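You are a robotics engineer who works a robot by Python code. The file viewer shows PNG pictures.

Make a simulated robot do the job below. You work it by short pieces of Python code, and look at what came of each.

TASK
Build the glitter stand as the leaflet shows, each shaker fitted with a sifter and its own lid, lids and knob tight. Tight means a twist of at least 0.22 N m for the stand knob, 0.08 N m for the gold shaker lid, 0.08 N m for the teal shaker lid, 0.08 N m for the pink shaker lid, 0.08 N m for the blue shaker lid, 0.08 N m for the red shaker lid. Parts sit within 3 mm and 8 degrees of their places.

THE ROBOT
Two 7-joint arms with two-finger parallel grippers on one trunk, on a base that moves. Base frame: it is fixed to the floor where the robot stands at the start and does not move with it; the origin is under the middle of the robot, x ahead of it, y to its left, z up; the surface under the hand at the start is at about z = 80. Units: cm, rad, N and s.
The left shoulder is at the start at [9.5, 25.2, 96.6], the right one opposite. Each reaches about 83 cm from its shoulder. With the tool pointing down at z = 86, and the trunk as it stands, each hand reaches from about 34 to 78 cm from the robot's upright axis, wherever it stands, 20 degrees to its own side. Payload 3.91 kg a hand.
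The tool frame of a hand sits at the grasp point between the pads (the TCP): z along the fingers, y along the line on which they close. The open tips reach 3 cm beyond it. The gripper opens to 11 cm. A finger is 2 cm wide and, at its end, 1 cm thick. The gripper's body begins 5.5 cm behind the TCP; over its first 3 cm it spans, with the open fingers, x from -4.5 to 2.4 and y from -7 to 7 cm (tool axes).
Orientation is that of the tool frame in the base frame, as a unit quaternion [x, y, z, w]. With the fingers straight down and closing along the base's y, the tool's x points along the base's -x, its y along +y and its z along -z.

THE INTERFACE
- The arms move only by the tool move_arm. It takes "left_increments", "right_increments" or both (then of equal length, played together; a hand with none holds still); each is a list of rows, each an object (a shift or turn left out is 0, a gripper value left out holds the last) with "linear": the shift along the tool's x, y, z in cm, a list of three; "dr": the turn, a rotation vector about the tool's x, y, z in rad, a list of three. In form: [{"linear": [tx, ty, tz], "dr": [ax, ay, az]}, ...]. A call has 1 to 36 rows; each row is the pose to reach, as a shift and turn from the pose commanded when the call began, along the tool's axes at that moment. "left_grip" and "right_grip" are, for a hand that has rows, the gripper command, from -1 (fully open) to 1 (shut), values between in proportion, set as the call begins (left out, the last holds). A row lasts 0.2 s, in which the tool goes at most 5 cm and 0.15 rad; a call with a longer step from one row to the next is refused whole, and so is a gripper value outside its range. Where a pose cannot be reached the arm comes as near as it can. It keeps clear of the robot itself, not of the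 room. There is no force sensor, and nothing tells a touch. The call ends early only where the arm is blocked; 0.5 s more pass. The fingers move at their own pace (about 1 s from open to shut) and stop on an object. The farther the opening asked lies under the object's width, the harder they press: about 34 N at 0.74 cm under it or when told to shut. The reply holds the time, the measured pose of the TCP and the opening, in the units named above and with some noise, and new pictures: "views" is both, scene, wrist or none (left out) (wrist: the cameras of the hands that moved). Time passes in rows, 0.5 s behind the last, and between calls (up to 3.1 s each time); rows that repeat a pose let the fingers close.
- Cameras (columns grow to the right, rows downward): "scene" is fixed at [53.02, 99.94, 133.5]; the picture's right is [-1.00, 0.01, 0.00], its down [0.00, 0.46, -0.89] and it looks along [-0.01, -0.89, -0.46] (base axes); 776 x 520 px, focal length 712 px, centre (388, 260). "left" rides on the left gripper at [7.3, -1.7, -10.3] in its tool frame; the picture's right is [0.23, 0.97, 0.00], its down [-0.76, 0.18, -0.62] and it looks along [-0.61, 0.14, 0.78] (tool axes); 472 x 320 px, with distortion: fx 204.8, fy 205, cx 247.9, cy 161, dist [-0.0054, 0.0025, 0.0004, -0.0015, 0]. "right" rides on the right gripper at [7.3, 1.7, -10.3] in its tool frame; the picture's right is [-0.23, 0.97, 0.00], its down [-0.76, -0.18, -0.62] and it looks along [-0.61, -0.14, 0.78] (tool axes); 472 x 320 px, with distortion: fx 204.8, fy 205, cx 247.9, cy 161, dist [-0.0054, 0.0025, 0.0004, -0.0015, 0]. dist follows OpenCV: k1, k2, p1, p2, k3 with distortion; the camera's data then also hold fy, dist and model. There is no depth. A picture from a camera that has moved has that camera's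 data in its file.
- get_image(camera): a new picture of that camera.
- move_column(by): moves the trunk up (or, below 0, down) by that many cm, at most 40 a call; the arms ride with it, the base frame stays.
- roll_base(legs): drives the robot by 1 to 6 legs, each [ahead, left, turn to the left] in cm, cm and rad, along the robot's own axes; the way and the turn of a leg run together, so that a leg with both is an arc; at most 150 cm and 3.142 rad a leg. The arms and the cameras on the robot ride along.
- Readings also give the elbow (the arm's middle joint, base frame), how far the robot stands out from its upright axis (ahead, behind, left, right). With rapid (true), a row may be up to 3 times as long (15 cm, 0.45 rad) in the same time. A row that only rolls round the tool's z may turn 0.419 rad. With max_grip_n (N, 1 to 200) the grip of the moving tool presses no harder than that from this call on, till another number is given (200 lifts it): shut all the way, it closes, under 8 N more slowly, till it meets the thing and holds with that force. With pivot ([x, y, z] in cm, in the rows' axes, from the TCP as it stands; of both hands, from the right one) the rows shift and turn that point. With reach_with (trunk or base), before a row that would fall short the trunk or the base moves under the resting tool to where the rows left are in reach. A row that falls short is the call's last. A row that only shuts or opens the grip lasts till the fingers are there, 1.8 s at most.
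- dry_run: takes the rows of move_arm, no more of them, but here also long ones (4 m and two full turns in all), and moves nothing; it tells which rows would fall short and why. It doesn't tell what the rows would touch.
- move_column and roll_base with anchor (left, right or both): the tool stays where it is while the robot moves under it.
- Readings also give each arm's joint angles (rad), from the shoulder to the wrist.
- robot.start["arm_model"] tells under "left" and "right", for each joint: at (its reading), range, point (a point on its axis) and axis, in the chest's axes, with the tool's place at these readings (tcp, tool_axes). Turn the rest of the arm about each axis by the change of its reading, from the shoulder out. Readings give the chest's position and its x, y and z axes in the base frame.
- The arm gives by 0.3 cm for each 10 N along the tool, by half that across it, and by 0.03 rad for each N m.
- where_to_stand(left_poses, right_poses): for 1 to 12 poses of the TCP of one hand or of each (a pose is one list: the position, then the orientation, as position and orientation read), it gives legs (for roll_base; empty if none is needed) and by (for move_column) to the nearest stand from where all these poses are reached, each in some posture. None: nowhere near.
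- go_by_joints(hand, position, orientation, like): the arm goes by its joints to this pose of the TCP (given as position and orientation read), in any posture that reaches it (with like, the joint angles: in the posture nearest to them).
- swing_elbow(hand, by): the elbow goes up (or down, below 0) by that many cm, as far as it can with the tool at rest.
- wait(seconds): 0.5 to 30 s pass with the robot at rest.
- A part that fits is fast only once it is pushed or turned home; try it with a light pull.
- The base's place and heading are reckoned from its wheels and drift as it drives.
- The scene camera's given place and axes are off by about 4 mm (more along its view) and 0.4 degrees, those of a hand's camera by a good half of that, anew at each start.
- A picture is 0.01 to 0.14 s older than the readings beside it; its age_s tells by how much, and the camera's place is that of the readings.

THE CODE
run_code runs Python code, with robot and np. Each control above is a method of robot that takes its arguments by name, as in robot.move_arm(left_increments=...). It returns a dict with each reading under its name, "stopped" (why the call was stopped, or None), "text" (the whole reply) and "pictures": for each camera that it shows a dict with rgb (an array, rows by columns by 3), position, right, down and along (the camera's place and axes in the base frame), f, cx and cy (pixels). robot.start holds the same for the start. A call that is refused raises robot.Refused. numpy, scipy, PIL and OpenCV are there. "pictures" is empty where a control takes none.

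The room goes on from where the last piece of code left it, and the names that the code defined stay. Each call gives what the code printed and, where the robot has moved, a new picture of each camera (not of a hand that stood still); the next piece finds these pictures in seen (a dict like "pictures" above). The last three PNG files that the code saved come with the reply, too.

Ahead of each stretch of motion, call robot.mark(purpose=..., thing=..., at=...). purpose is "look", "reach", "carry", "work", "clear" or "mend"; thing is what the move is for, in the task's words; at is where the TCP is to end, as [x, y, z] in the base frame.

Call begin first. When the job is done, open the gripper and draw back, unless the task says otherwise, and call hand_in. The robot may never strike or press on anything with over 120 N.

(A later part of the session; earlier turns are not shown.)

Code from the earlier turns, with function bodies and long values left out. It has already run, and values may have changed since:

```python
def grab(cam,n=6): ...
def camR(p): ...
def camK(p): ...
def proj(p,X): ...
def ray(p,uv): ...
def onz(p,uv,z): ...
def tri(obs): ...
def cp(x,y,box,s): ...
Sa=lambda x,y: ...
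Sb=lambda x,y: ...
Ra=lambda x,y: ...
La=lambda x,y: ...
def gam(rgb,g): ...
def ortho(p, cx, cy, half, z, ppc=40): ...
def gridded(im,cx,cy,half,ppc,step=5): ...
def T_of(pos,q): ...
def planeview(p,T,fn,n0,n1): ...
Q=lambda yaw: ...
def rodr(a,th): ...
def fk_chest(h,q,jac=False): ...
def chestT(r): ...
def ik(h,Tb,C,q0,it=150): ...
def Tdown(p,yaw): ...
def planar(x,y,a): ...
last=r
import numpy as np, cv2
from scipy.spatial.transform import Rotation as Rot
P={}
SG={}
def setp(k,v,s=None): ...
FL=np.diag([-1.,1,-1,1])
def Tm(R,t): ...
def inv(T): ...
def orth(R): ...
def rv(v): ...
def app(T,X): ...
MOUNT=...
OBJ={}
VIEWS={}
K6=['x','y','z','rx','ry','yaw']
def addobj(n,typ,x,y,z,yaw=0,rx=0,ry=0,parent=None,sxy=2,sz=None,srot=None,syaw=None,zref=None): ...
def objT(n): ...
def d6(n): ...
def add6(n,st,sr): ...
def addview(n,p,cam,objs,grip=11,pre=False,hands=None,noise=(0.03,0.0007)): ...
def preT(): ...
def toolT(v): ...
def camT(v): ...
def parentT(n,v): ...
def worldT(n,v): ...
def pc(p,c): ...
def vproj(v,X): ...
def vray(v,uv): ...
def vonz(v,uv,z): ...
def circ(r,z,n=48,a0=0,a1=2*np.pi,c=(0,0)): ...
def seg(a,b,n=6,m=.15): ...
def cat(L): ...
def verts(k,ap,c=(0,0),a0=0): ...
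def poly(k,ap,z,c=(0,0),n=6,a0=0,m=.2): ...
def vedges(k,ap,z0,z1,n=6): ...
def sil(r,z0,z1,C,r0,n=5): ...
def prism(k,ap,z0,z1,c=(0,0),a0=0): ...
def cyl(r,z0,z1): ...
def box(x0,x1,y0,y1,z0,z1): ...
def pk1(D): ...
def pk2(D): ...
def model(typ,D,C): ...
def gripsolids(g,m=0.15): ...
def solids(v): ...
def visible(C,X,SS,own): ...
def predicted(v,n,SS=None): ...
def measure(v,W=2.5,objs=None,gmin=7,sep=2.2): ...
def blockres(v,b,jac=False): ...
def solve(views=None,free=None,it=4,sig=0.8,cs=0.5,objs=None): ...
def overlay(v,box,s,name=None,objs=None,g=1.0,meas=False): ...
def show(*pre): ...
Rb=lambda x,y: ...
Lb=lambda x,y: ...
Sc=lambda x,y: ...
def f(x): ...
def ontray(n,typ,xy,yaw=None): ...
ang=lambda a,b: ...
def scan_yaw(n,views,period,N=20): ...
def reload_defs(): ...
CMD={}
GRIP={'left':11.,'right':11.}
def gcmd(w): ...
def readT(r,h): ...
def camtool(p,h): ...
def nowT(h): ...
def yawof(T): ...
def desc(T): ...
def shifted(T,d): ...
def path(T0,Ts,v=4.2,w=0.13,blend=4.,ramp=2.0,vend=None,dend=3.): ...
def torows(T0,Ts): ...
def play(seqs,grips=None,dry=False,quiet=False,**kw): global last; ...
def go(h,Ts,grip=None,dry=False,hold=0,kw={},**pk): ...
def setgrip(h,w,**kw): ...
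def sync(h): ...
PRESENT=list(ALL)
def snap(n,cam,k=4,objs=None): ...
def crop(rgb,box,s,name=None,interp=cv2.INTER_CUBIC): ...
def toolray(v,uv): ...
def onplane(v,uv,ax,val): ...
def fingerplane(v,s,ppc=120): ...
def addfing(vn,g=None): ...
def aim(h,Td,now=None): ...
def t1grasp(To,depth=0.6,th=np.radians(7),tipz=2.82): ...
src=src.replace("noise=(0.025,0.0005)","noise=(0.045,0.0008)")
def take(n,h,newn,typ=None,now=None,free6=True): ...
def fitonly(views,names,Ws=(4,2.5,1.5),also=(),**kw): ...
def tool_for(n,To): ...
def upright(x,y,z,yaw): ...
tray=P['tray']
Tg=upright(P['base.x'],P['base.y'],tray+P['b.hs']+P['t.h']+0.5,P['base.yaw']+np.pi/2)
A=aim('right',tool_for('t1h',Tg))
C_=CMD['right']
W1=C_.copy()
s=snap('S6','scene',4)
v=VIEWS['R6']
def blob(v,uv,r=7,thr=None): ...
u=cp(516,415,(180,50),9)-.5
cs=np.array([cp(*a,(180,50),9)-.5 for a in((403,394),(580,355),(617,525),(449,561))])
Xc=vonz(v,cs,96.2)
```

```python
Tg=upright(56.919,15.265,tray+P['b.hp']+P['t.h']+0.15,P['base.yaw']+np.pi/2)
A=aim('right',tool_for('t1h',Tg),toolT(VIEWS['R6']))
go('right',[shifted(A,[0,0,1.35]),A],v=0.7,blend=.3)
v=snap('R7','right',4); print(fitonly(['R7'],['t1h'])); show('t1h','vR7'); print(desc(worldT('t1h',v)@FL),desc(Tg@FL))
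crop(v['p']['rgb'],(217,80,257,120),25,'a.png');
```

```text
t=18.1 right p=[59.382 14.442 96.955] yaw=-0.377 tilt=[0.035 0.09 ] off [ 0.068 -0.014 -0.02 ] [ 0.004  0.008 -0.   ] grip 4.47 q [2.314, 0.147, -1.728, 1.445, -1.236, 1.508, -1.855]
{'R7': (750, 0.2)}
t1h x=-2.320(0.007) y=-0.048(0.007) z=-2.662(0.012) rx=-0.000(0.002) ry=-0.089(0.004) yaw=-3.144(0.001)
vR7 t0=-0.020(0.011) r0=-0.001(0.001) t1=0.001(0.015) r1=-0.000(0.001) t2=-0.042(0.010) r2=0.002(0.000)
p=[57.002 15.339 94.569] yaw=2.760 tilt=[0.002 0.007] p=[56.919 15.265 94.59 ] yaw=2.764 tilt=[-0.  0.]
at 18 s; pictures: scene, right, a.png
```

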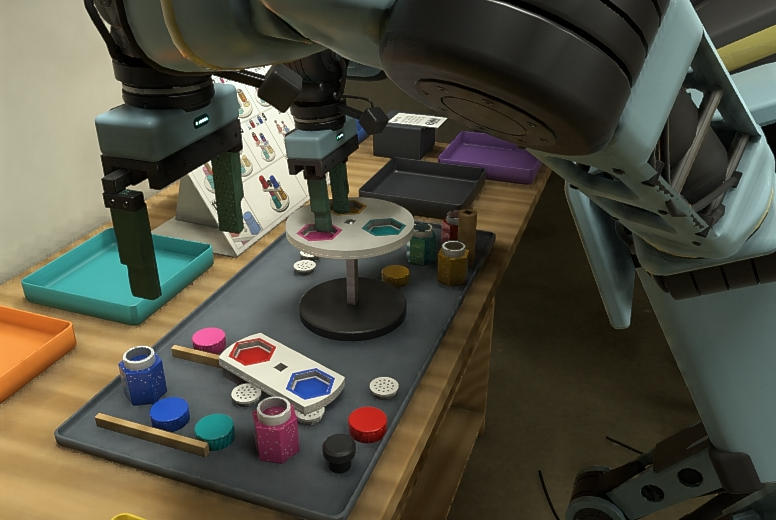

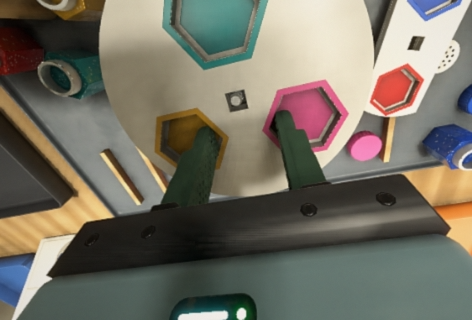

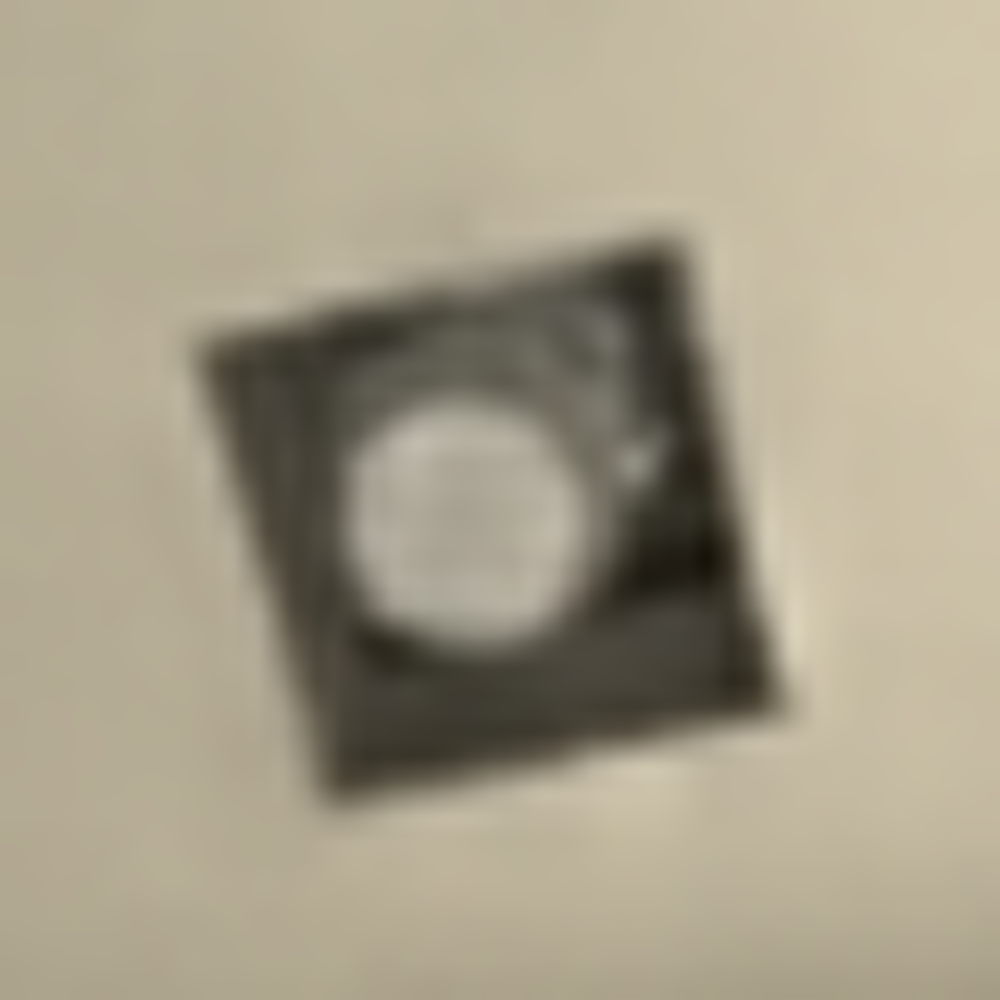

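```python
v=VIEWS['R7']; Xs=vonz(v,cp(468,525,(217,80),25)-.5,tray+P['b.hs']); print(Xs)
Tg=upright(Xs[0],Xs[1],tray+P['b.hp']-0.1,P['base.yaw']+np.pi/2)
A=aim('right',tool_for('t1h',Tg),toolT(v))
go('right',[shifted(A,[0,0,1.35]),A],v=0.4,blend=.05)
v=snap('R8','right',4); print(fitonly(['R8'],['t1h'])); show('t1h','vR8'); print(desc(worldT('t1h',v)@FL),desc(Tg@FL))
crop(v['p']['rgb'],(217,80,257,120),25,'a.png');
```

```text
[56.939 15.288 94.612]
t=19.6 right p=[59.108 14.439 95.506] yaw=-0.373 tilt=[0.029 0.077] off [-0.128  0.02  -0.104] [-0.     0.002  0.   ] grip 4.47 q [2.297, 0.15, -1.742, 1.468, -1.265, 1.484, -1.845]
{'R8': (709, 0.19)}
t1h x=-2.323(0.007) y=-0.046(0.007) z=-2.660(0.011) rx=-0.001(0.002) ry=-0.090(0.004) yaw=-3.144(0.001)
vR8 t0=-0.135(0.010) r0=0.000(0.001) t1=0.038(0.013) r1=-0.000(0.001) t2=-0.122(0.009) r2=-0.000(0.000)
p=[56.879 15.298 93.156] yaw=2.766 tilt=[-0.005 -0.006] p=[56.939 15.288 93.186] yaw=2.764 tilt=[-0.  0.]
at 20 s; pictures: scene, right, a.png
```

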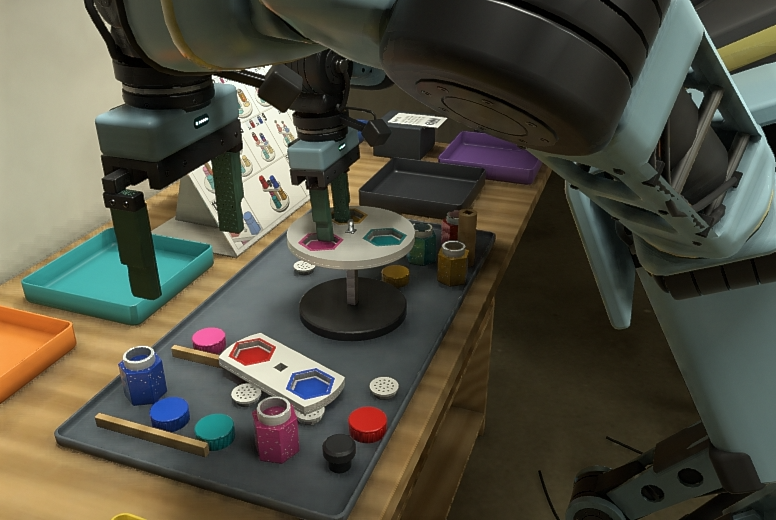

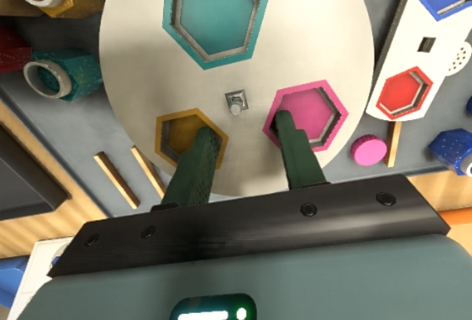

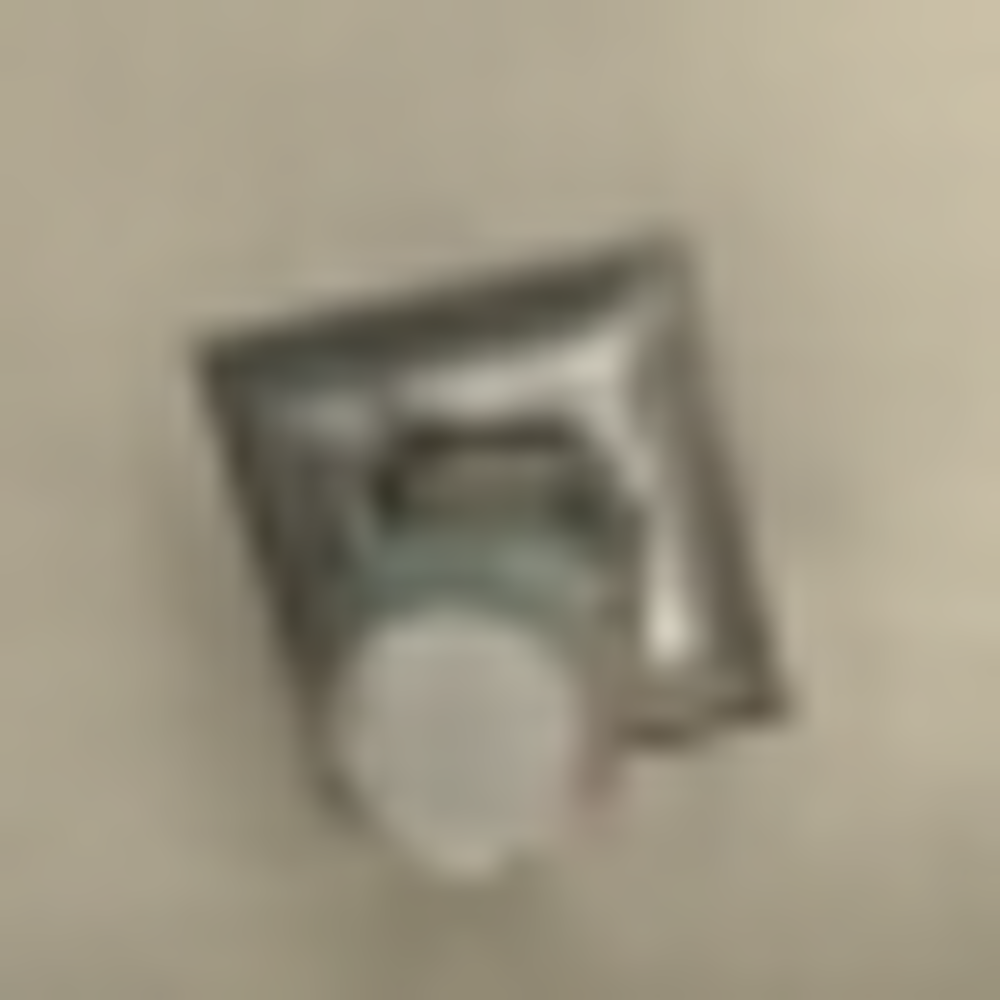

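```python
v=VIEWS['R8']; Tnow=toolT(v); To=worldT('t1h',v); c=To[:3,3]
tl=rv(0.024*np.array([0.36,0.93,0])); Rr=Tm(tl,c-tl@c)
A=Rr@CMD['right']; A=shifted(A,[0.03,0,0]); zseat=tray+P['b.h']+P['t.h']; dz=zseat-c[2]; print(desc(A),dz)
go('right',[shifted(A,[0,0,-1.5]),shifted(A,[0,0,dz-0.15])],v=1.2,blend=.5,vend=0.35,dend=0.8)
v=snap('R9','right',4); s=snap('S9','scene',4); print(fitonly(['R9'],['t1h'],objs=[o for o in PRESENT if o!='base'])); show('t1h','vR9'); print(desc(worldT('t1h',v)@FL),zseat)
overlay(s,(280,190,420,350),7,'b.png');
```

```text
p=[59.32  14.398 95.549] yaw=-0.373 tilt=[0.037 0.098] -9.968238297496413
t=22.2 right p=[59.241 14.417 85.923] yaw=-0.374 tilt=[0.034 0.089] off [-0.08   0.019  0.493] [-0.003 -0.009 -0.   ] grip 4.47 q [2.143, 0.129, -1.841, 1.442, -1.377, 1.344, -1.852]
{'R9': (327, 0.2)}
t1h x=-2.324(0.007) y=-0.045(0.008) z=-2.671(0.011) rx=-0.002(0.002) ry=-0.098(0.004) yaw=-3.144(0.001)
vR9 t0=-0.041(0.012) r0=-0.000(0.001) t1=0.030(0.014) r1=-0.000(0.001) t2=0.040(0.010) r2=0.000(0.001)
p=[56.879 15.326 83.442] yaw=2.766 tilt=[-0.003 -0.002] 83.18750171598329
at 22 s; pictures: scene, right, b.png
```

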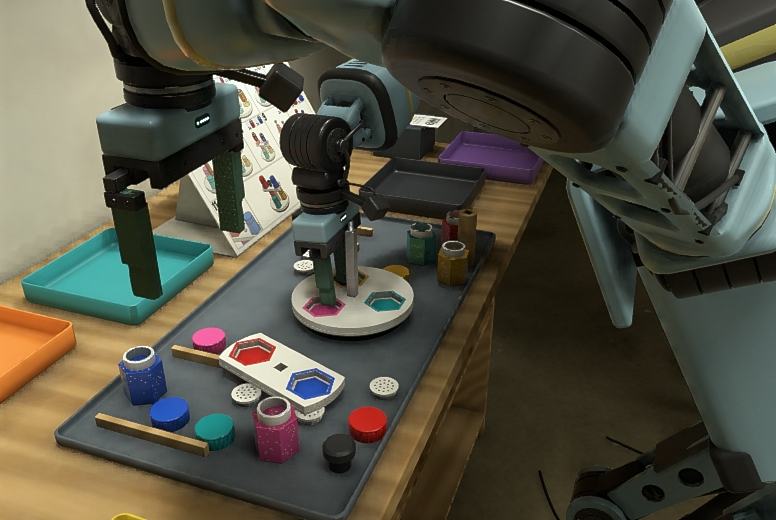

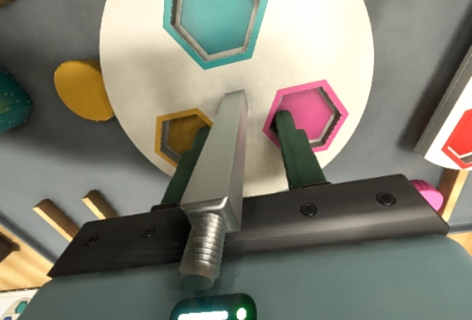

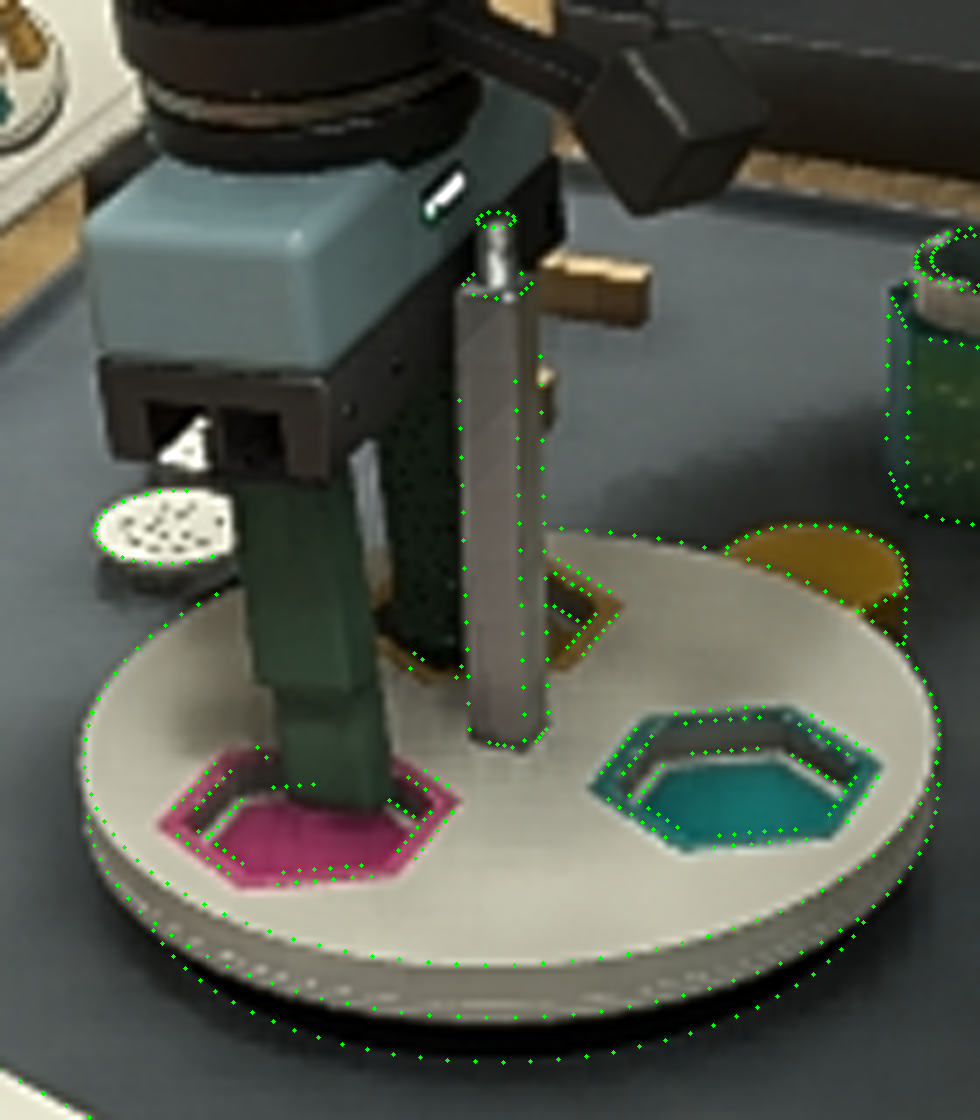

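```python
def drop(n,newn,Tw,typ=None,sxy=.3,sz=.3,srot=None,keepyaw=True):
    typ=typ or OBJ[n]['typ']; rnd=typ in('lid','sif','knob')
    addobj(newn,typ,*Tw[:3,3],np.arctan2(Tw[1,0],Tw[0,0]),sxy=sxy,sz=sz,srot=srot,syaw=None if rnd else .1)
    if n in PRESENT: PRESENT.remove(n)
    PRESENT.append(newn)
def blendT(A,B,t=.5): return Tm(A[:3,:3]@rv(t*Rot.from_matrix(A[:3,:3].T@B[:3,:3]).as_rotvec()),A[:3,3]+t*(B[:3,3]-A[:3,3]))
def snap(n,cam,k=4,objs=None,contact=False):
    hands={h:(nowT(h),GRIP[h]) for h in('left','right') if h!=cam}
    v=addview(n,grab(cam,k),cam,objs or PRESENT,grip=GRIP.get(cam,11),hands=hands,noise=(.075,.001) if contact else (0.06,0.001))
    if cam!='scene':
        v['cmd']=CMD[cam].copy(); v['raw']=v['T0']@inv(MOUNT[cam]); v['read']=readT(last,cam)
        if not contact: v['T0']=Tm(v['raw'][:3,:3],0.65*v['raw'][:3,3]+0.35*CMD[cam][:3,3])@MOUNT[cam]
    return v
for k in SG:
    if k[0]=='v' and k.split('.')[0][1:] in VIEWS: SG[k]=0.07 if '.t' in k else 0.001
drop('t1h','T1',worldT('t1h',VIEWS['R9']),srot=.004)
for n in('R5','R6','R7','R8','R9','S6','S9'):
    VIEWS[n]['skip'].add('t1h'); VIEWS[n]['blocks']=[b for b in VIEWS[n]['blocks'] if b['n']!='t1h']
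TIP={'right':2.82,'left':2.75}
def xyz(n): return objT(n)[:3,3]
def jargrasp(n,h,psi,below=1.9):
    a=P[n+'.yaw']-np.pi/2; a+=np.round((psi-a)/(np.pi/3))*np.pi/3
    return Tdown(xyz(n)+[0,0,P['j.hb']-below+TIP[h]],a)
G=jargrasp('teal','right',-0.37); print(desc(G))
C_=CMD['right']; nvec=np.array([0.93,-0.367,0]); tvec=np.array([0.367,0.93,0])
robot.mark(purpose='clear',thing='lower tier',at=(C_[:3,3]+[0,0,9]).round(1).tolist())
play({'right':[shifted(C_,[0,0,.2]),shifted(C_,[0,0,.35])]},{'right':6.0})
C_=CMD['right']
# up and away from the post, then round its right side to the teal shaker
W1=shifted(C_,0.5*nvec+[0,0,5]); W2=blendT(C_,G); W2[:3,3]=C_[:3,3]+0.9*nvec-9.5*tvec+[0,0,7.5]; W3=shifted(G,[0,0,7.5])
seq=path(C_,[W1,W2,W3,G],v=3.6,blend=[2.5,4,3],vend=1.3,dend=2.5)
for T in seq: print(desc(T),'post in tool',app(inv(T),[P['base.x'],P['base.y'],94.6]).round(1))
print(play({'right':seq},dry=True))
```

```text
p=[46.519 -0.514 86.078] yaw=-0.373 tilt=[-0.  0.]
t=22.6 right p=[59.353 14.149 85.537] yaw=-0.372 tilt=[0.034 0.096] off [ 0.033 -0.249 -0.244] [-0.003 -0.002  0.001] grip 6.05 q [2.142, 0.129, -1.843, 1.438, -1.375, 1.347, -1.855]
p=[59.4   14.367 86.636] yaw=-0.373 tilt=[0.037 0.098] post in tool [ 3.5  0.  -7.6]
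p=[59.605 14.185 89.195] yaw=-0.373 tilt=[0.037 0.097] post in tool [ 3.5  0.1 -5.1]
p=[58.985 11.906 91.423] yaw=-0.373 tilt=[0.033 0.085] post in tool [ 3.5  2.5 -2.9]
p=[57.893  8.764 92.297] yaw=-0.373 tilt=[0.026 0.068] post in tool [ 3.5  5.8 -2.1]
p=[56.269  5.839 93.014] yaw=-0.373 tilt=[0.019 0.051] post in tool [ 3.   9.1 -1.4]
p=[53.721  3.583 93.36 ] yaw=-0.373 tilt=[0.013 0.035] post in tool [ 1.4 12.1 -1.2]
p=[50.739  1.875 93.455] yaw=-0.373 tilt=[0.008 0.02 ] post in tool [-0.8 14.8 -1.2]
p=[47.774  0.196 93.258] yaw=-0.373 tilt=[0.002 0.006] post in tool [-3.  17.4 -1.4]
p=[46.519 -0.514 90.576] yaw=-0.373 tilt=[-0.  0.] post in tool [-3.9 18.6 -4. ]
p=[46.519 -0.514 88.566] yaw=-0.373 tilt=[-0.  0.] post in tool [-3.9 18.6 -6. ]
p=[46.519 -0.514 87.32 ] yaw=-0.373 tilt=[-0.  0.] post in tool [-3.9 18.6 -7.3]
p=[46.519 -0.514 86.389] yaw=-0.373 tilt=[-0.  0.] post in tool [-3.9 18.6 -8.2]
p=[46.519 -0.514 86.078] yaw=-0.373 tilt=[-0.  0.] post in tool [-3.9 18.6 -8.5]
every row is in reach
at 23 s; pictures: scene, right
```

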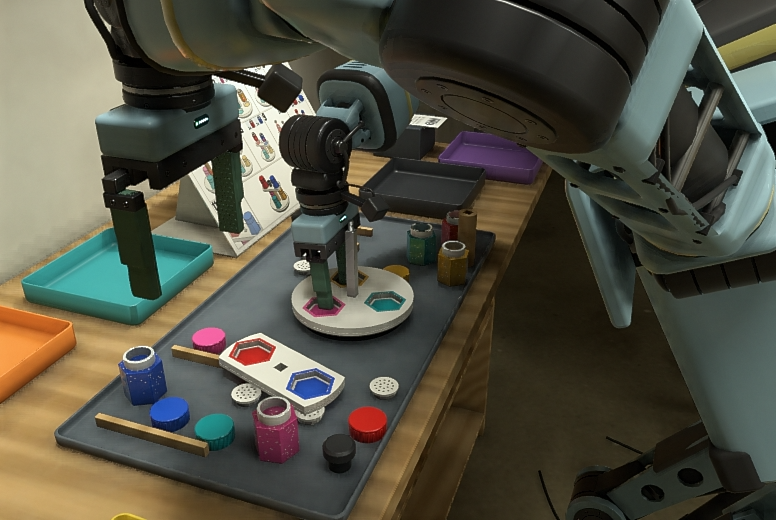

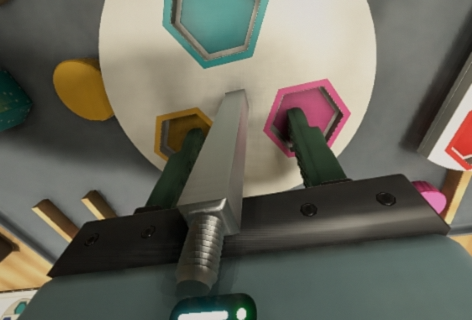

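```python
def surfpts(n):
    typ=OBJ[n]['typ']
    if typ.startswith('fing'): return np.zeros((0,3))
    E,_=model(typ,P,np.array([100.,0,50])); X=[E[k][0] for k in E if k not in('floor','sil','ns','ssil')]
    if typ=='spc': X+=[circ(P['p.r'],z,16)[0] for z in np.linspace(.5,8,10)]
    if typ=='base': X+=[circ(.4,z,8)[0] for z in(12.9,13.4,13.9)]+[np.c_[verts(4,.6),np.full(4,12.5)]]
    if typ.startswith('jar'): X+=[np.c_[verts(6,P['j.a']),np.full(6,z)] for z in(0,P['j.hb'])]+[circ(P['j.ro'],P['j.h'],24)[0]]
    if typ=='knob': X+=[circ(P['k.r']-.25,P['k.h2']+.3,24)[0]]
    if typ in('t1','t2'):
        g=np.mgrid[-8:8.1:.8,-8:8.1:.8].reshape(2,-1).T; g=g[(np.hypot(*g.T)<P[typ+'.r'])&((np.abs(g[:,1])<P['t2.w'])|(typ=='t1'))]; X.append(np.c_[g,np.zeros(len(g))])
    return np.vstack(X)
def handsolids(h,g):
    g=g/2; S=[('rail',box(-2.45,2.45,-5.6,5.6,-8.5,-5.6)),('body',box(-4.5,2.7,-6,6,-25,-8.3))]
    cy=1.7 if h=='right' else -1.7; S.append(('cam',box(6,10,cy-1.8,cy+2,-13.5,-9.3)))
    for s in(1,-1):
        for nm,(t,z0,z1,w) in(('tip',(1.0,-0.1,2.85,1.0)),('fing',(1.55,-5.5,0.0,1.1)),('carr',(2,-6,-4.4,1.3))):
            y=sorted([s*g,s*(g+t)]); S.append((nm,box(-w,w,y[0],y[1],z0,z1)))
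    return S
def sdist(S,X):
    A,b=S; d=X@A.T-b
    return np.where(d.max(1)>0,np.linalg.norm(np.maximum(d,0),axis=1),d.max(1)) if len(b)==6 else d.max(1)
def clear(h,seq,g,held=None,ignore=(),T0=None,top=4):
    seq=[CMD[h] if T0 is None else T0]+list(seq); D=[blendT(a,b,t) for a,b in zip(seq,seq[1:]) for t in(.34,.67,1)]
    obs={n:app(objT(n),surfpts(n)) for n in PRESENT if OBJ[n]['parent'] is None and n not in ignore}
    S=handsolids(h,g)
    if held:
        Ti=inv(FL@objT(held)); S+=[('held',(A@Ti[:3,:3],b-A@Ti[:3,3])) for A,b in model(OBJ[held]['typ'],P,np.array([100.,0,50]))[1]]
    best={}
    for i,T in enumerate(D):
        Ti=inv(T)
        for n,X in obs.items():
            if np.linalg.norm(X[0,:2]-T[:2,3])>32: continue
            Y=app(Ti,X)
            for nm,s in S:
                d=sdist(s,Y).min()
                if d<best.get(n,(9,))[0]: best[n]=(round(d,2),nm,i//3)
    return sorted([(float(v[0]),n,v[1],v[2]) for n,v in best.items()])[:top]
print(clear('right',seq,6.0,ignore=['T1']))
robot.mark(purpose='reach',thing='teal shaker',at=G[:3,3].round(1).tolist())
play({'right':seq})
v=snap('R10','right'); addfing('R10'); print(fitonly(['R10'],[],Ws=(3,1.5))); show('vR10'); print('jar in hand frame',desc(inv(toolT(v)@FL)@objT('teal')@FL))
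overlay(v,(100,0,400,220),4,'a.png');
```

```text
[(0.31, 'base', 'rail', 0), (0.89, 'teal', 'tip', 12), (1.56, 'red', 'fing', 12), (2.27, 'goldL', 'tip', 12)]
t=25.6 right p=[46.495 -0.596 86.133] yaw=-0.373 tilt=[-0.     0.001] off [-0.024 -0.082  0.055] [-0.     0.001  0.   ] grip 6.05 q [2.222, 0.735, -1.922, 2.101, -1.609, 1.297, -1.77]
{'R10': (500, 0.3)}
vR10 t0=0.087(0.004) r0=-0.000(0.001) t1=0.033(0.005) r1=-0.000(0.001) t2=0.069(0.008) r2=0.001(0.001)
jar in hand frame p=[ 0.086  0.025 -5.337] yaw=0.524 tilt=[ 0.001 -0.001]
at 26 s; pictures: scene, right, a.png
```

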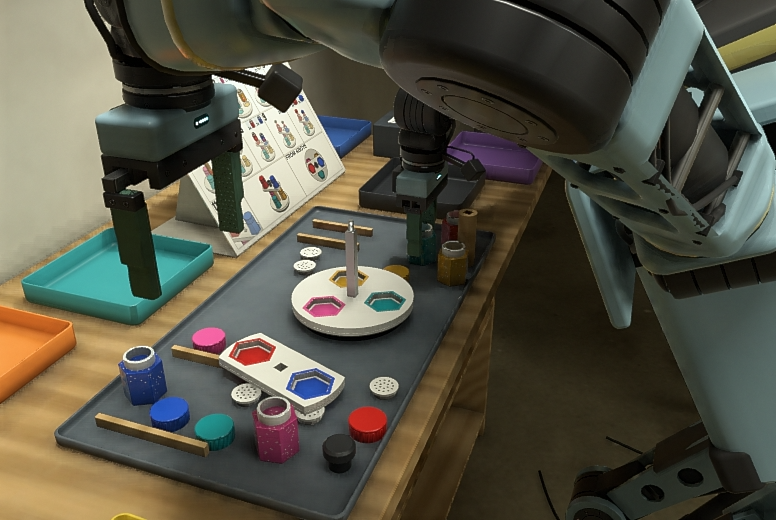

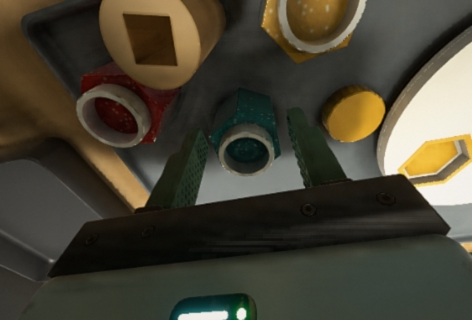

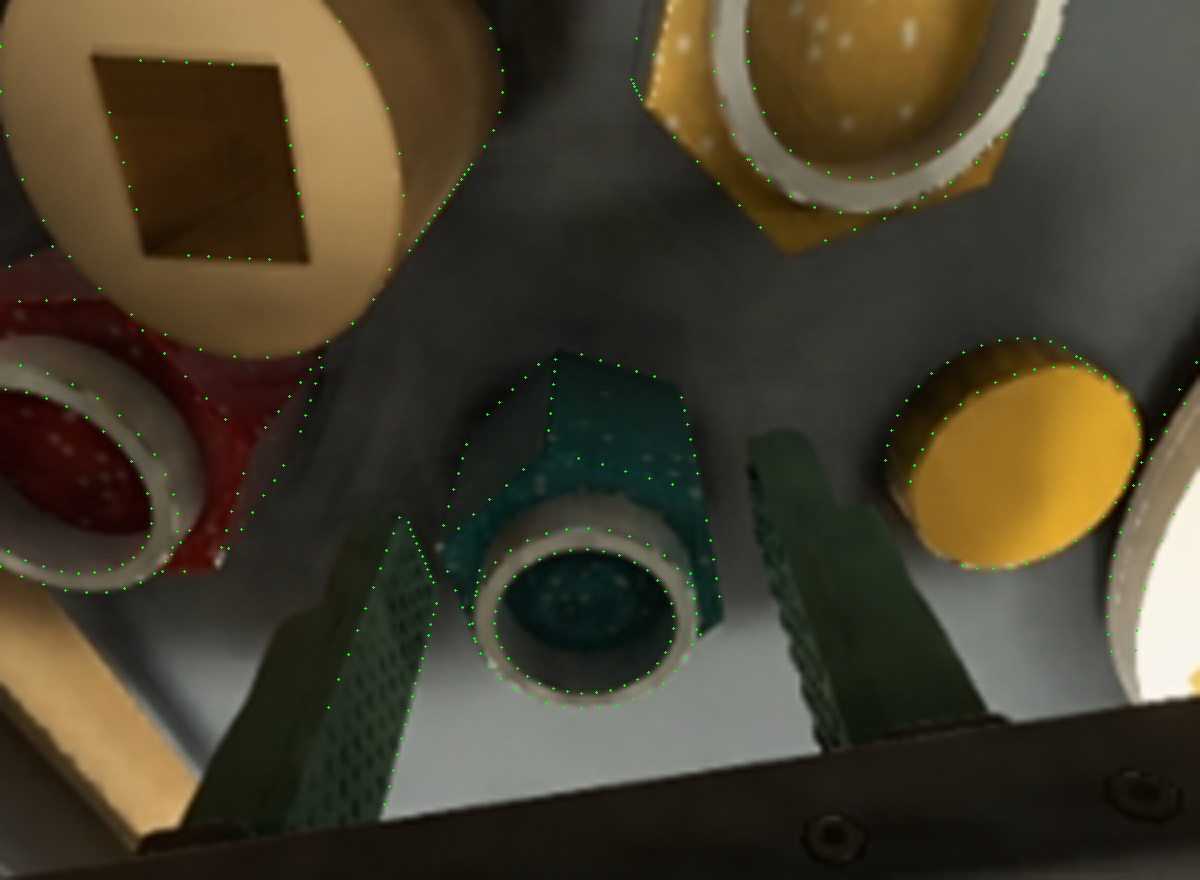

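```python
s=snap('S10','scene')
for nm,(a,b) in {'bat3':((298,235),(351,242)),'bat4':((314,221),(373,229))}.items():
    A_,B_=vonz(s,a,82.0),vonz(s,b,82.0); print(A_,B_); ontray(nm,'bat',(A_+B_)/2,-0.36); PRESENT.append(nm); s['objs'].append(nm)
setp('t.d',.8,.3); setp('t.af',1.9,.3)
for W in(3,2,1.5):
    for n in('S10','R10'): measure(VIEWS[n],W)
    if W<3:
        for n in('S0','S1','L0','L1','L2','R0','R1','R2','R3','R4'): measure(VIEWS[n],W)
    res=solve(cs=W/3)
print(res); show('t','j','p','l','b','T1','base','teal','gold','spc','red','goldL','bat3','bat4','right','fright','vR10'); print(P['tray'])
def pocket(tn,i):
    T=objT(tn); typ=OBJ[tn]['typ']; c=(pk1(P) if typ=='t1' else pk2(P))[i]
    return app(T,[c[0],c[1],0]),P[tn+'.yaw']+(0 if typ=='t1' else np.pi/6)
def jarplace(n,tn,i,psi,zrel):
    """tool pose that holds jar n over pocket i with its bottom zrel above the tier top, hand yaw near psi"""
    c,a=pocket(tn,i); a+=np.round((psi+P[n+'.yaw']-a)/(np.pi/3))*np.pi/3
    return tool_for(n,upright(c[0],c[1],c[2]+zrel,a))
setgrip('right',0); take('teal','right','tealh',now=toolT(VIEWS['R10']))
A=jarplace('tealh','T1',0,0.15,0.5); print(desc(A))
C_=CMD['right']; seq=path(C_,[shifted(C_,[0,0,7.3]),shifted(A,[-0.5,-1.2,4.2]),A],v=3.2,blend=[4,2.5],vend=1.0,dend=1.2)
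print(clear('right',seq,4.2,'tealh')); print(play({'right':seq},dry=True))
```

```text
[66.668 -6.679 82.   ] [57.739 -3.927 82.   ]
[ 64.436 -12.251  82.   ] [54.164 -8.861 82.   ]
{'S0': (1446, 0.15), 'S1': (1472, 0.15), 'L0': (728, 0.19), 'R0': (754, 0.16), 'L1': (549, 0.19), 'R1': (1005, 0.13), 'R2': (655, 0.15), 'L2': (484, 0.19), 'R3': (347, 0.17), 'R4': (324, 0.2), 'R5': (37, 0.09), 'R6': (531, 0.14), 'S6': (1, 0.0), 'R7': (514, 0.16), 'R8': (477, 0.16), 'R9': (114, 0.17), 'S9': (1, 0.0), 'R10': (502, 0.18), 'S10': (1523, 0.14)}
t h=1.175(0.011) ao=2.544(0.005) s=0.612(0.007) ai=2.138(0.005) af=1.865(0.008) d=0.572(0.014)
j a=2.104(0.005) hb=4.468(0.014) h=5.592(0.015) ro=1.691(0.005) ri=1.382(0.004)
p r=1.414(0.006) h=8.675(0.028) s=0.640(0.005)
l r=2.070(0.005) h=1.545(0.010)
b h=1.328(0.016) r=7.467(0.013) s=0.590(0.006) hp=12.576(0.033) rs=0.353(0.011) hs=13.899(0.031)
T1 x=56.884(0.070) y=15.325(0.071) z=83.443(0.116) rx=-0.002(0.002) ry=-0.001(0.002) yaw=2.763(0.004)
base x=56.896(0.070) y=15.360(0.069) yaw=1.194(0.014)
teal x=46.544(0.074) y=-0.491(0.078) yaw=0.154(0.007)
gold x=42.121(0.073) y=6.128(0.076) yaw=0.788(0.010)
spc x=39.596(0.075) y=0.957(0.080) yaw=0.929(0.021)
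red x=40.518(0.077) y=-5.195(0.083) yaw=0.475(0.009)
goldL x=50.735(0.072) y=6.538(0.074)
bat3 x=62.416(0.151) y=-5.525(0.107) yaw=-0.362(0.017)
bat4 x=59.298(0.164) y=-10.777(0.114) yaw=-0.360(0.014)
right t0=0.169(0.070) r0=0.004(0.001) t1=-0.019(0.090) r1=0.002(0.001) t2=0.035(0.100) r2=-0.004(0.001)
fright x=-0.003(0.070) y=-0.011(0.070) z=-0.069(0.076)
vR10 t0=0.063(0.029) r0=0.000(0.001) t1=0.004(0.028) r1=-0.000(0.001) t2=0.077(0.029) r2=0.000(0.001)
80.75205704672943
t=26.6 right p=[46.497 -0.597 86.125] yaw=-0.373 tilt=[-0.001  0.001] off [-0.022 -0.082  0.046] [-0.001  0.001  0.   ] grip 4.09 q [2.222, 0.735, -1.922, 2.101, -1.609, 1.297, -1.77]
p=[52.36  17.007 89.219] yaw=0.142 tilt=[-0.001  0.001]
[(0.49, 'T1', 'held', 11), (1.41, 'base', 'rail', 11), (1.99, 'gold', 'held', 4), (2.22, 'red', 'fing', 0)]
every row is in reach
at 27 s; pictures: scene, right
```

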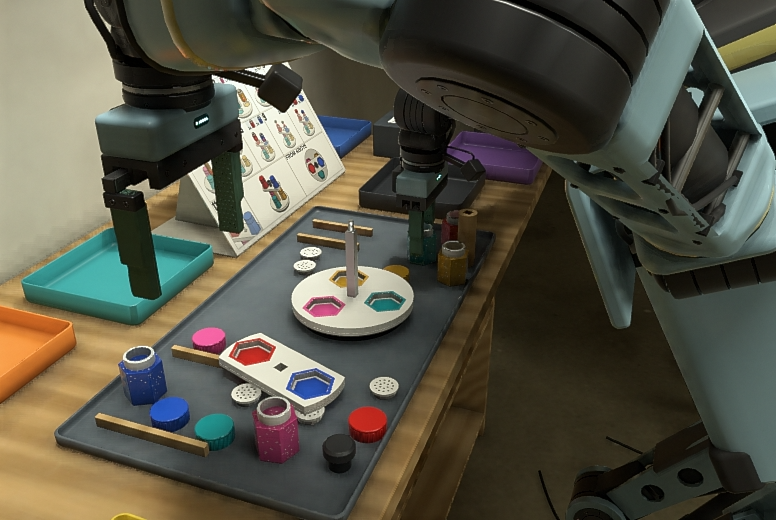

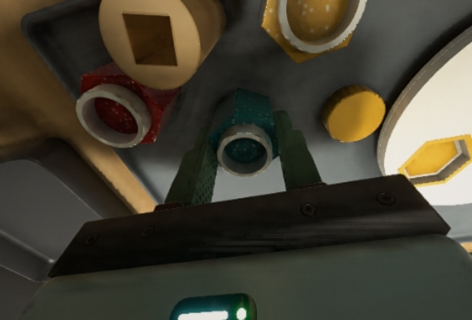

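```python
robot.mark(purpose='carry',thing='teal shaker',at=(A[:3,3]-[0,0,1.2]).round(1).tolist())
play({'right':seq})
v=snap('R11','right'); print(fitonly(['R11'],['tealh'],Ws=(3,2,1.5))); show('vR11','tealh')
def rel(v,n,tn,i):
    c,a=pocket(tn,i); T=worldT(n,v); d=T[:3,3]-c; da=(np.arctan2(T[1,0],T[0,0])-a+np.pi/6)%(np.pi/3)-np.pi/6
    print('bottom - pocket',d.round(3),'yaw %.3f'%da,'tilt',np.array([-T[1,2],T[0,2]]).round(3)); return d,da
rel(v,'tealh','T1',0)
overlay(v,(150,20,350,200),6,'a.png'); s=snap('S11','scene'); overlay(s,(330,240,430,340),10,'b.png');
```

```text
t=29.3 right p=[52.301 17.009 89.084] yaw=0.139 tilt=[-0.001  0.006] off [-0.06   0.003 -0.134] [ 0.     0.005 -0.003] grip 4.09 q [2.22, 0.194, -1.799, 1.815, -1.478, 1.346, -2.04]
{'R11': (558, 0.18)}
vR11 t0=0.041(0.008) r0=0.000(0.000) t1=-0.058(0.010) r1=-0.000(0.001) t2=-0.059(0.009) r2=0.000(0.000)
tealh x=0.071(0.028) y=-0.014(0.028) z=-5.287(0.038) rx=0.002(0.006) ry=-0.002(0.005) yaw=0.538(0.012)
bottom - pocket [-0.091 -0.163  0.469] yaw 0.008 tilt [0.001 0.005]
at 29 s; pictures: scene, right, a.png, b.png
```

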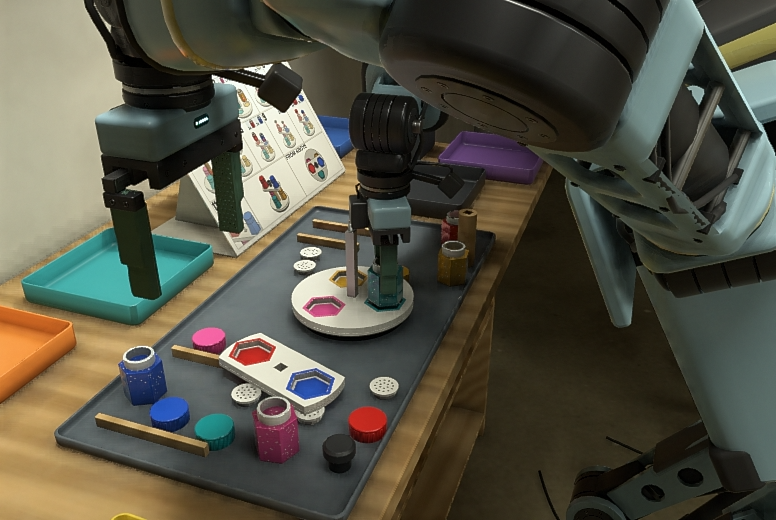

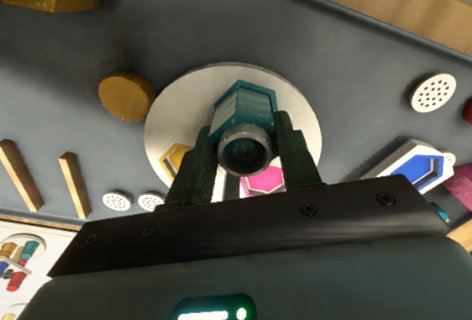

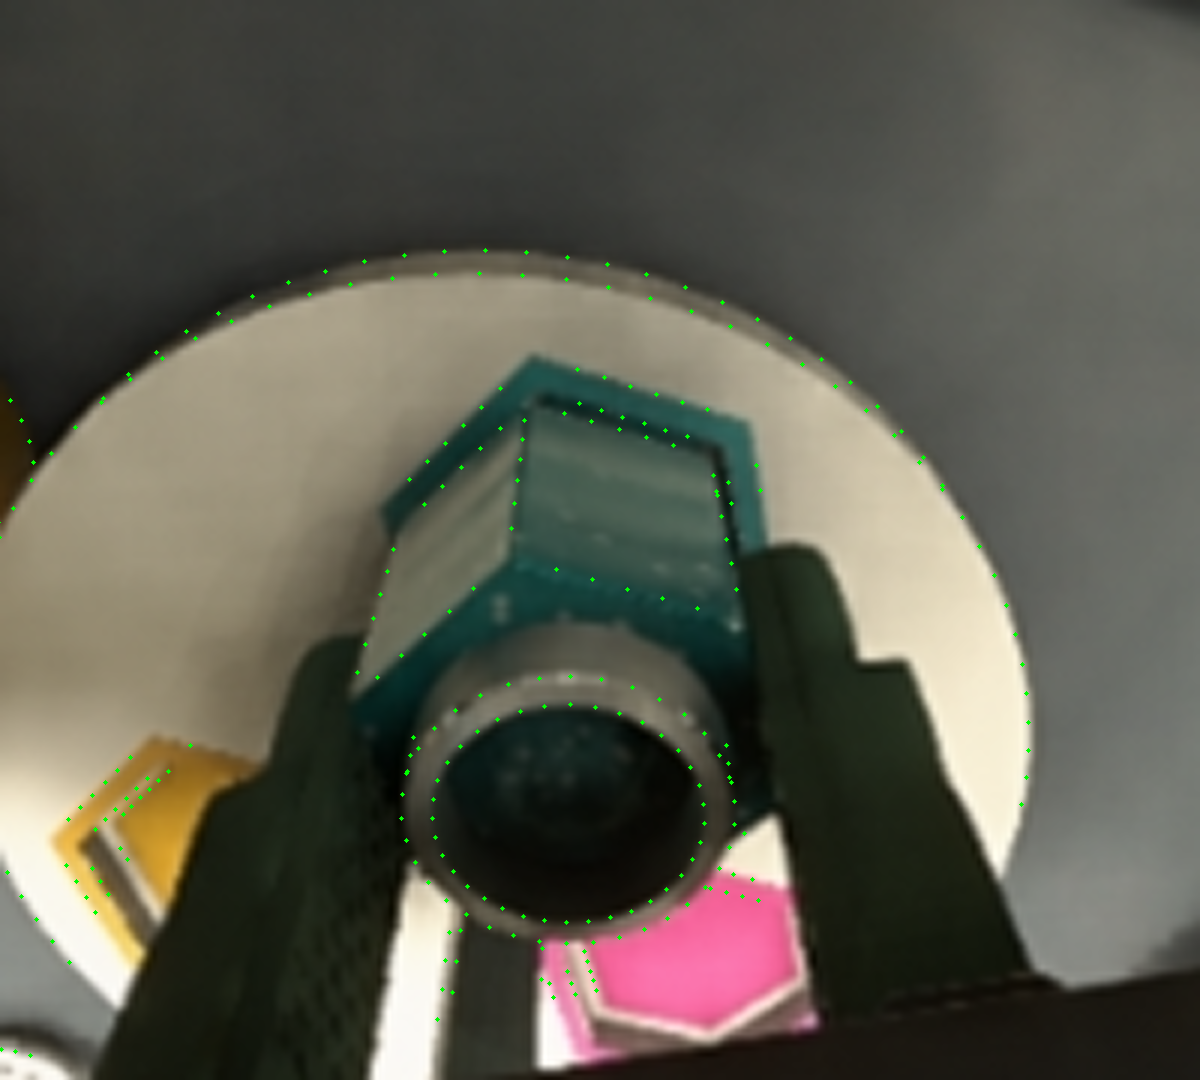

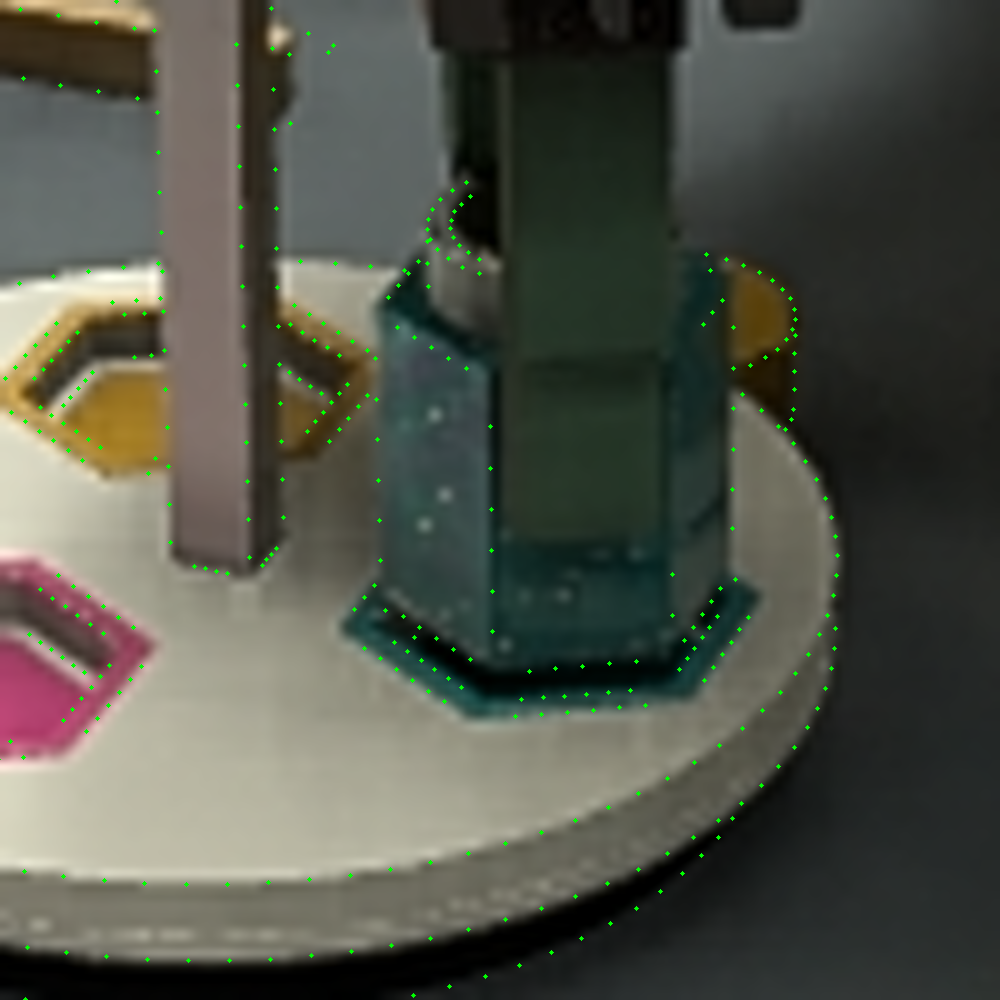

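```python
def relfit(wv,sv,n,targets,Ws=(2,1.5,1.2),typ=None,verbose=True):
    """fit the held object n as a free body in the wrist view and the scene view, the view pose from the target objects only"""
    v=VIEWS[wv]; s=VIEWS[sv]; T=worldT(n,v); typ=typ or OBJ[n]['typ']; zt=T[:3,2]; tv=np.cross([0,0,1],zt); Rz=rv(tv).T@T[:3,:3]
    addobj('tmp',typ,*T[:3,3],np.arctan2(Rz[1,0],Rz[0,0]),tv[0],tv[1],sxy=.15,sz=.15,srot=.01,syaw=None if typ in('lid','sif','knob') else .02)
    keep={a['n']:(list(a['objs']),list(a['blocks'])) for a in(v,s)}; pv={k:P[k] for k in P if k.startswith('v'+wv+'.')}
    s['hands'][v['cam']]=(toolT(v),v['grip'])
    for a in(v,s): a['objs']=[o if o!=n else 'tmp' for o in a['objs']]; a['blocks']=[]
    for W in Ws:
        for a in(v,s): measure(a,W,objs=['tmp']+targets)
        res=solve([wv,sv],free=lambda k:k.startswith('tmp.') or k.startswith('v'+wv+'.'),cs=W/3)
    if verbose: print(res); show('tmp')
    for a in(v,s): a['objs'],a['blocks']=keep[a['n']]
    P.update(pv); return objT('tmp')
def local(wv,n,targets):
    v=VIEWS[wv]; solve([wv],free=lambda k:k.startswith(n+'.') or k.startswith('v'+wv+'.'),objs=[n]+targets)
v=VIEWS['R11']; s=VIEWS['S11']; s['skip'].add('tealh')
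measure(s,1.5); solve(); show('T1','vR11'); rel(v,'tealh','T1',0)
local('R11','tealh',['T1']); rel(v,'tealh','T1',0)
relfit('R11','S11','tealh',['T1']); rel(v,'tmp','T1',0); print(desc(toolT(v)),desc(CMD['right']))
```

```text
T1 x=56.877(0.061) y=15.353(0.060) z=83.442(0.094) rx=-0.001(0.001) ry=-0.001(0.001) yaw=2.764(0.003)
vR11 t0=0.026(0.037) r0=0.000(0.001) t1=-0.036(0.036) r1=-0.000(0.001) t2=-0.054(0.025) r2=0.000(0.001)
bottom - pocket [-0.086 -0.163  0.463] yaw 0.008 tilt [0.    0.004]
bottom - pocket [-0.086 -0.165  0.455] yaw 0.008 tilt [0.    0.004]
{'R11': (222, 0.18), 'S11': (281, 0.13)}
tmp x=52.340(0.021) y=16.950(0.026) z=83.862(0.028) rx=-0.001(0.005) ry=0.004(0.004) yaw=0.678(0.009)
bottom - pocket [-0.069 -0.173  0.429] yaw 0.008 tilt [-0.001  0.004]
p=[52.303 16.967 89.178] yaw=0.139 tilt=[-0.001  0.006] p=[52.36  17.007 89.219] yaw=0.142 tilt=[-0.001  0.001]
at 29 s; pictures: none, as the robot has not moved
```

```python
def corrected(h,v,n,Tgoal):
    """commanded pose that brings the held n from its pose in view v to Tgoal"""
    T=worldT(n,v); return Tgoal@inv(T)@CMD[h]
def jargoal(v,n,tn,i,zrel):
    c,a=pocket(tn,i); T=worldT(n,v); y=np.arctan2(T[1,0],T[0,0]); a+=np.round((y-a)/(np.pi/3))*np.pi/3
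    return upright(c[0],c[1],c[2]+zrel,a)
local('R11','tealh',['T1'])
A=corrected('right',v,'tealh',jargoal(v,'tealh','T1',0,-0.35))
play({'right':[shifted(A,[0,0,z]) for z in(.7,.55,.4,.2,0)]})
v=snap('R12','right',contact=True); fitonly(['R12'],['tealh'],Ws=(3,2,1.5)); local('R12','tealh',['T1']); show('tealh'); rel(v,'tealh','T1',0); print(desc(toolT(v)),desc(CMD['right']))
overlay(v,(150,20,350,200),6,'a.png');
```

```text
t=30.8 right p=[52.25  17.178 88.351] yaw=0.140 tilt=[-0.003 -0.005] off [-0.174  0.004 -0.062] [-0.001 -0.002  0.006] grip 4.09 q [2.21, 0.188, -1.81, 1.815, -1.503, 1.333, -2.032]
tealh x=0.026(0.061) y=-0.015(0.040) z=-5.299(0.041) rx=-0.000(0.007) ry=0.004(0.009) yaw=0.543(0.014)
bottom - pocket [ 0.008 -0.014 -0.325] yaw 0.012 tilt [-0.003 -0.001]
p=[52.361 17.135 88.407] yaw=0.140 tilt=[-0.003 -0.005] p=[52.424 17.174 88.414] yaw=0.134 tilt=[-0.002 -0.003]
at 31 s; pictures: scene, right, a.png
```

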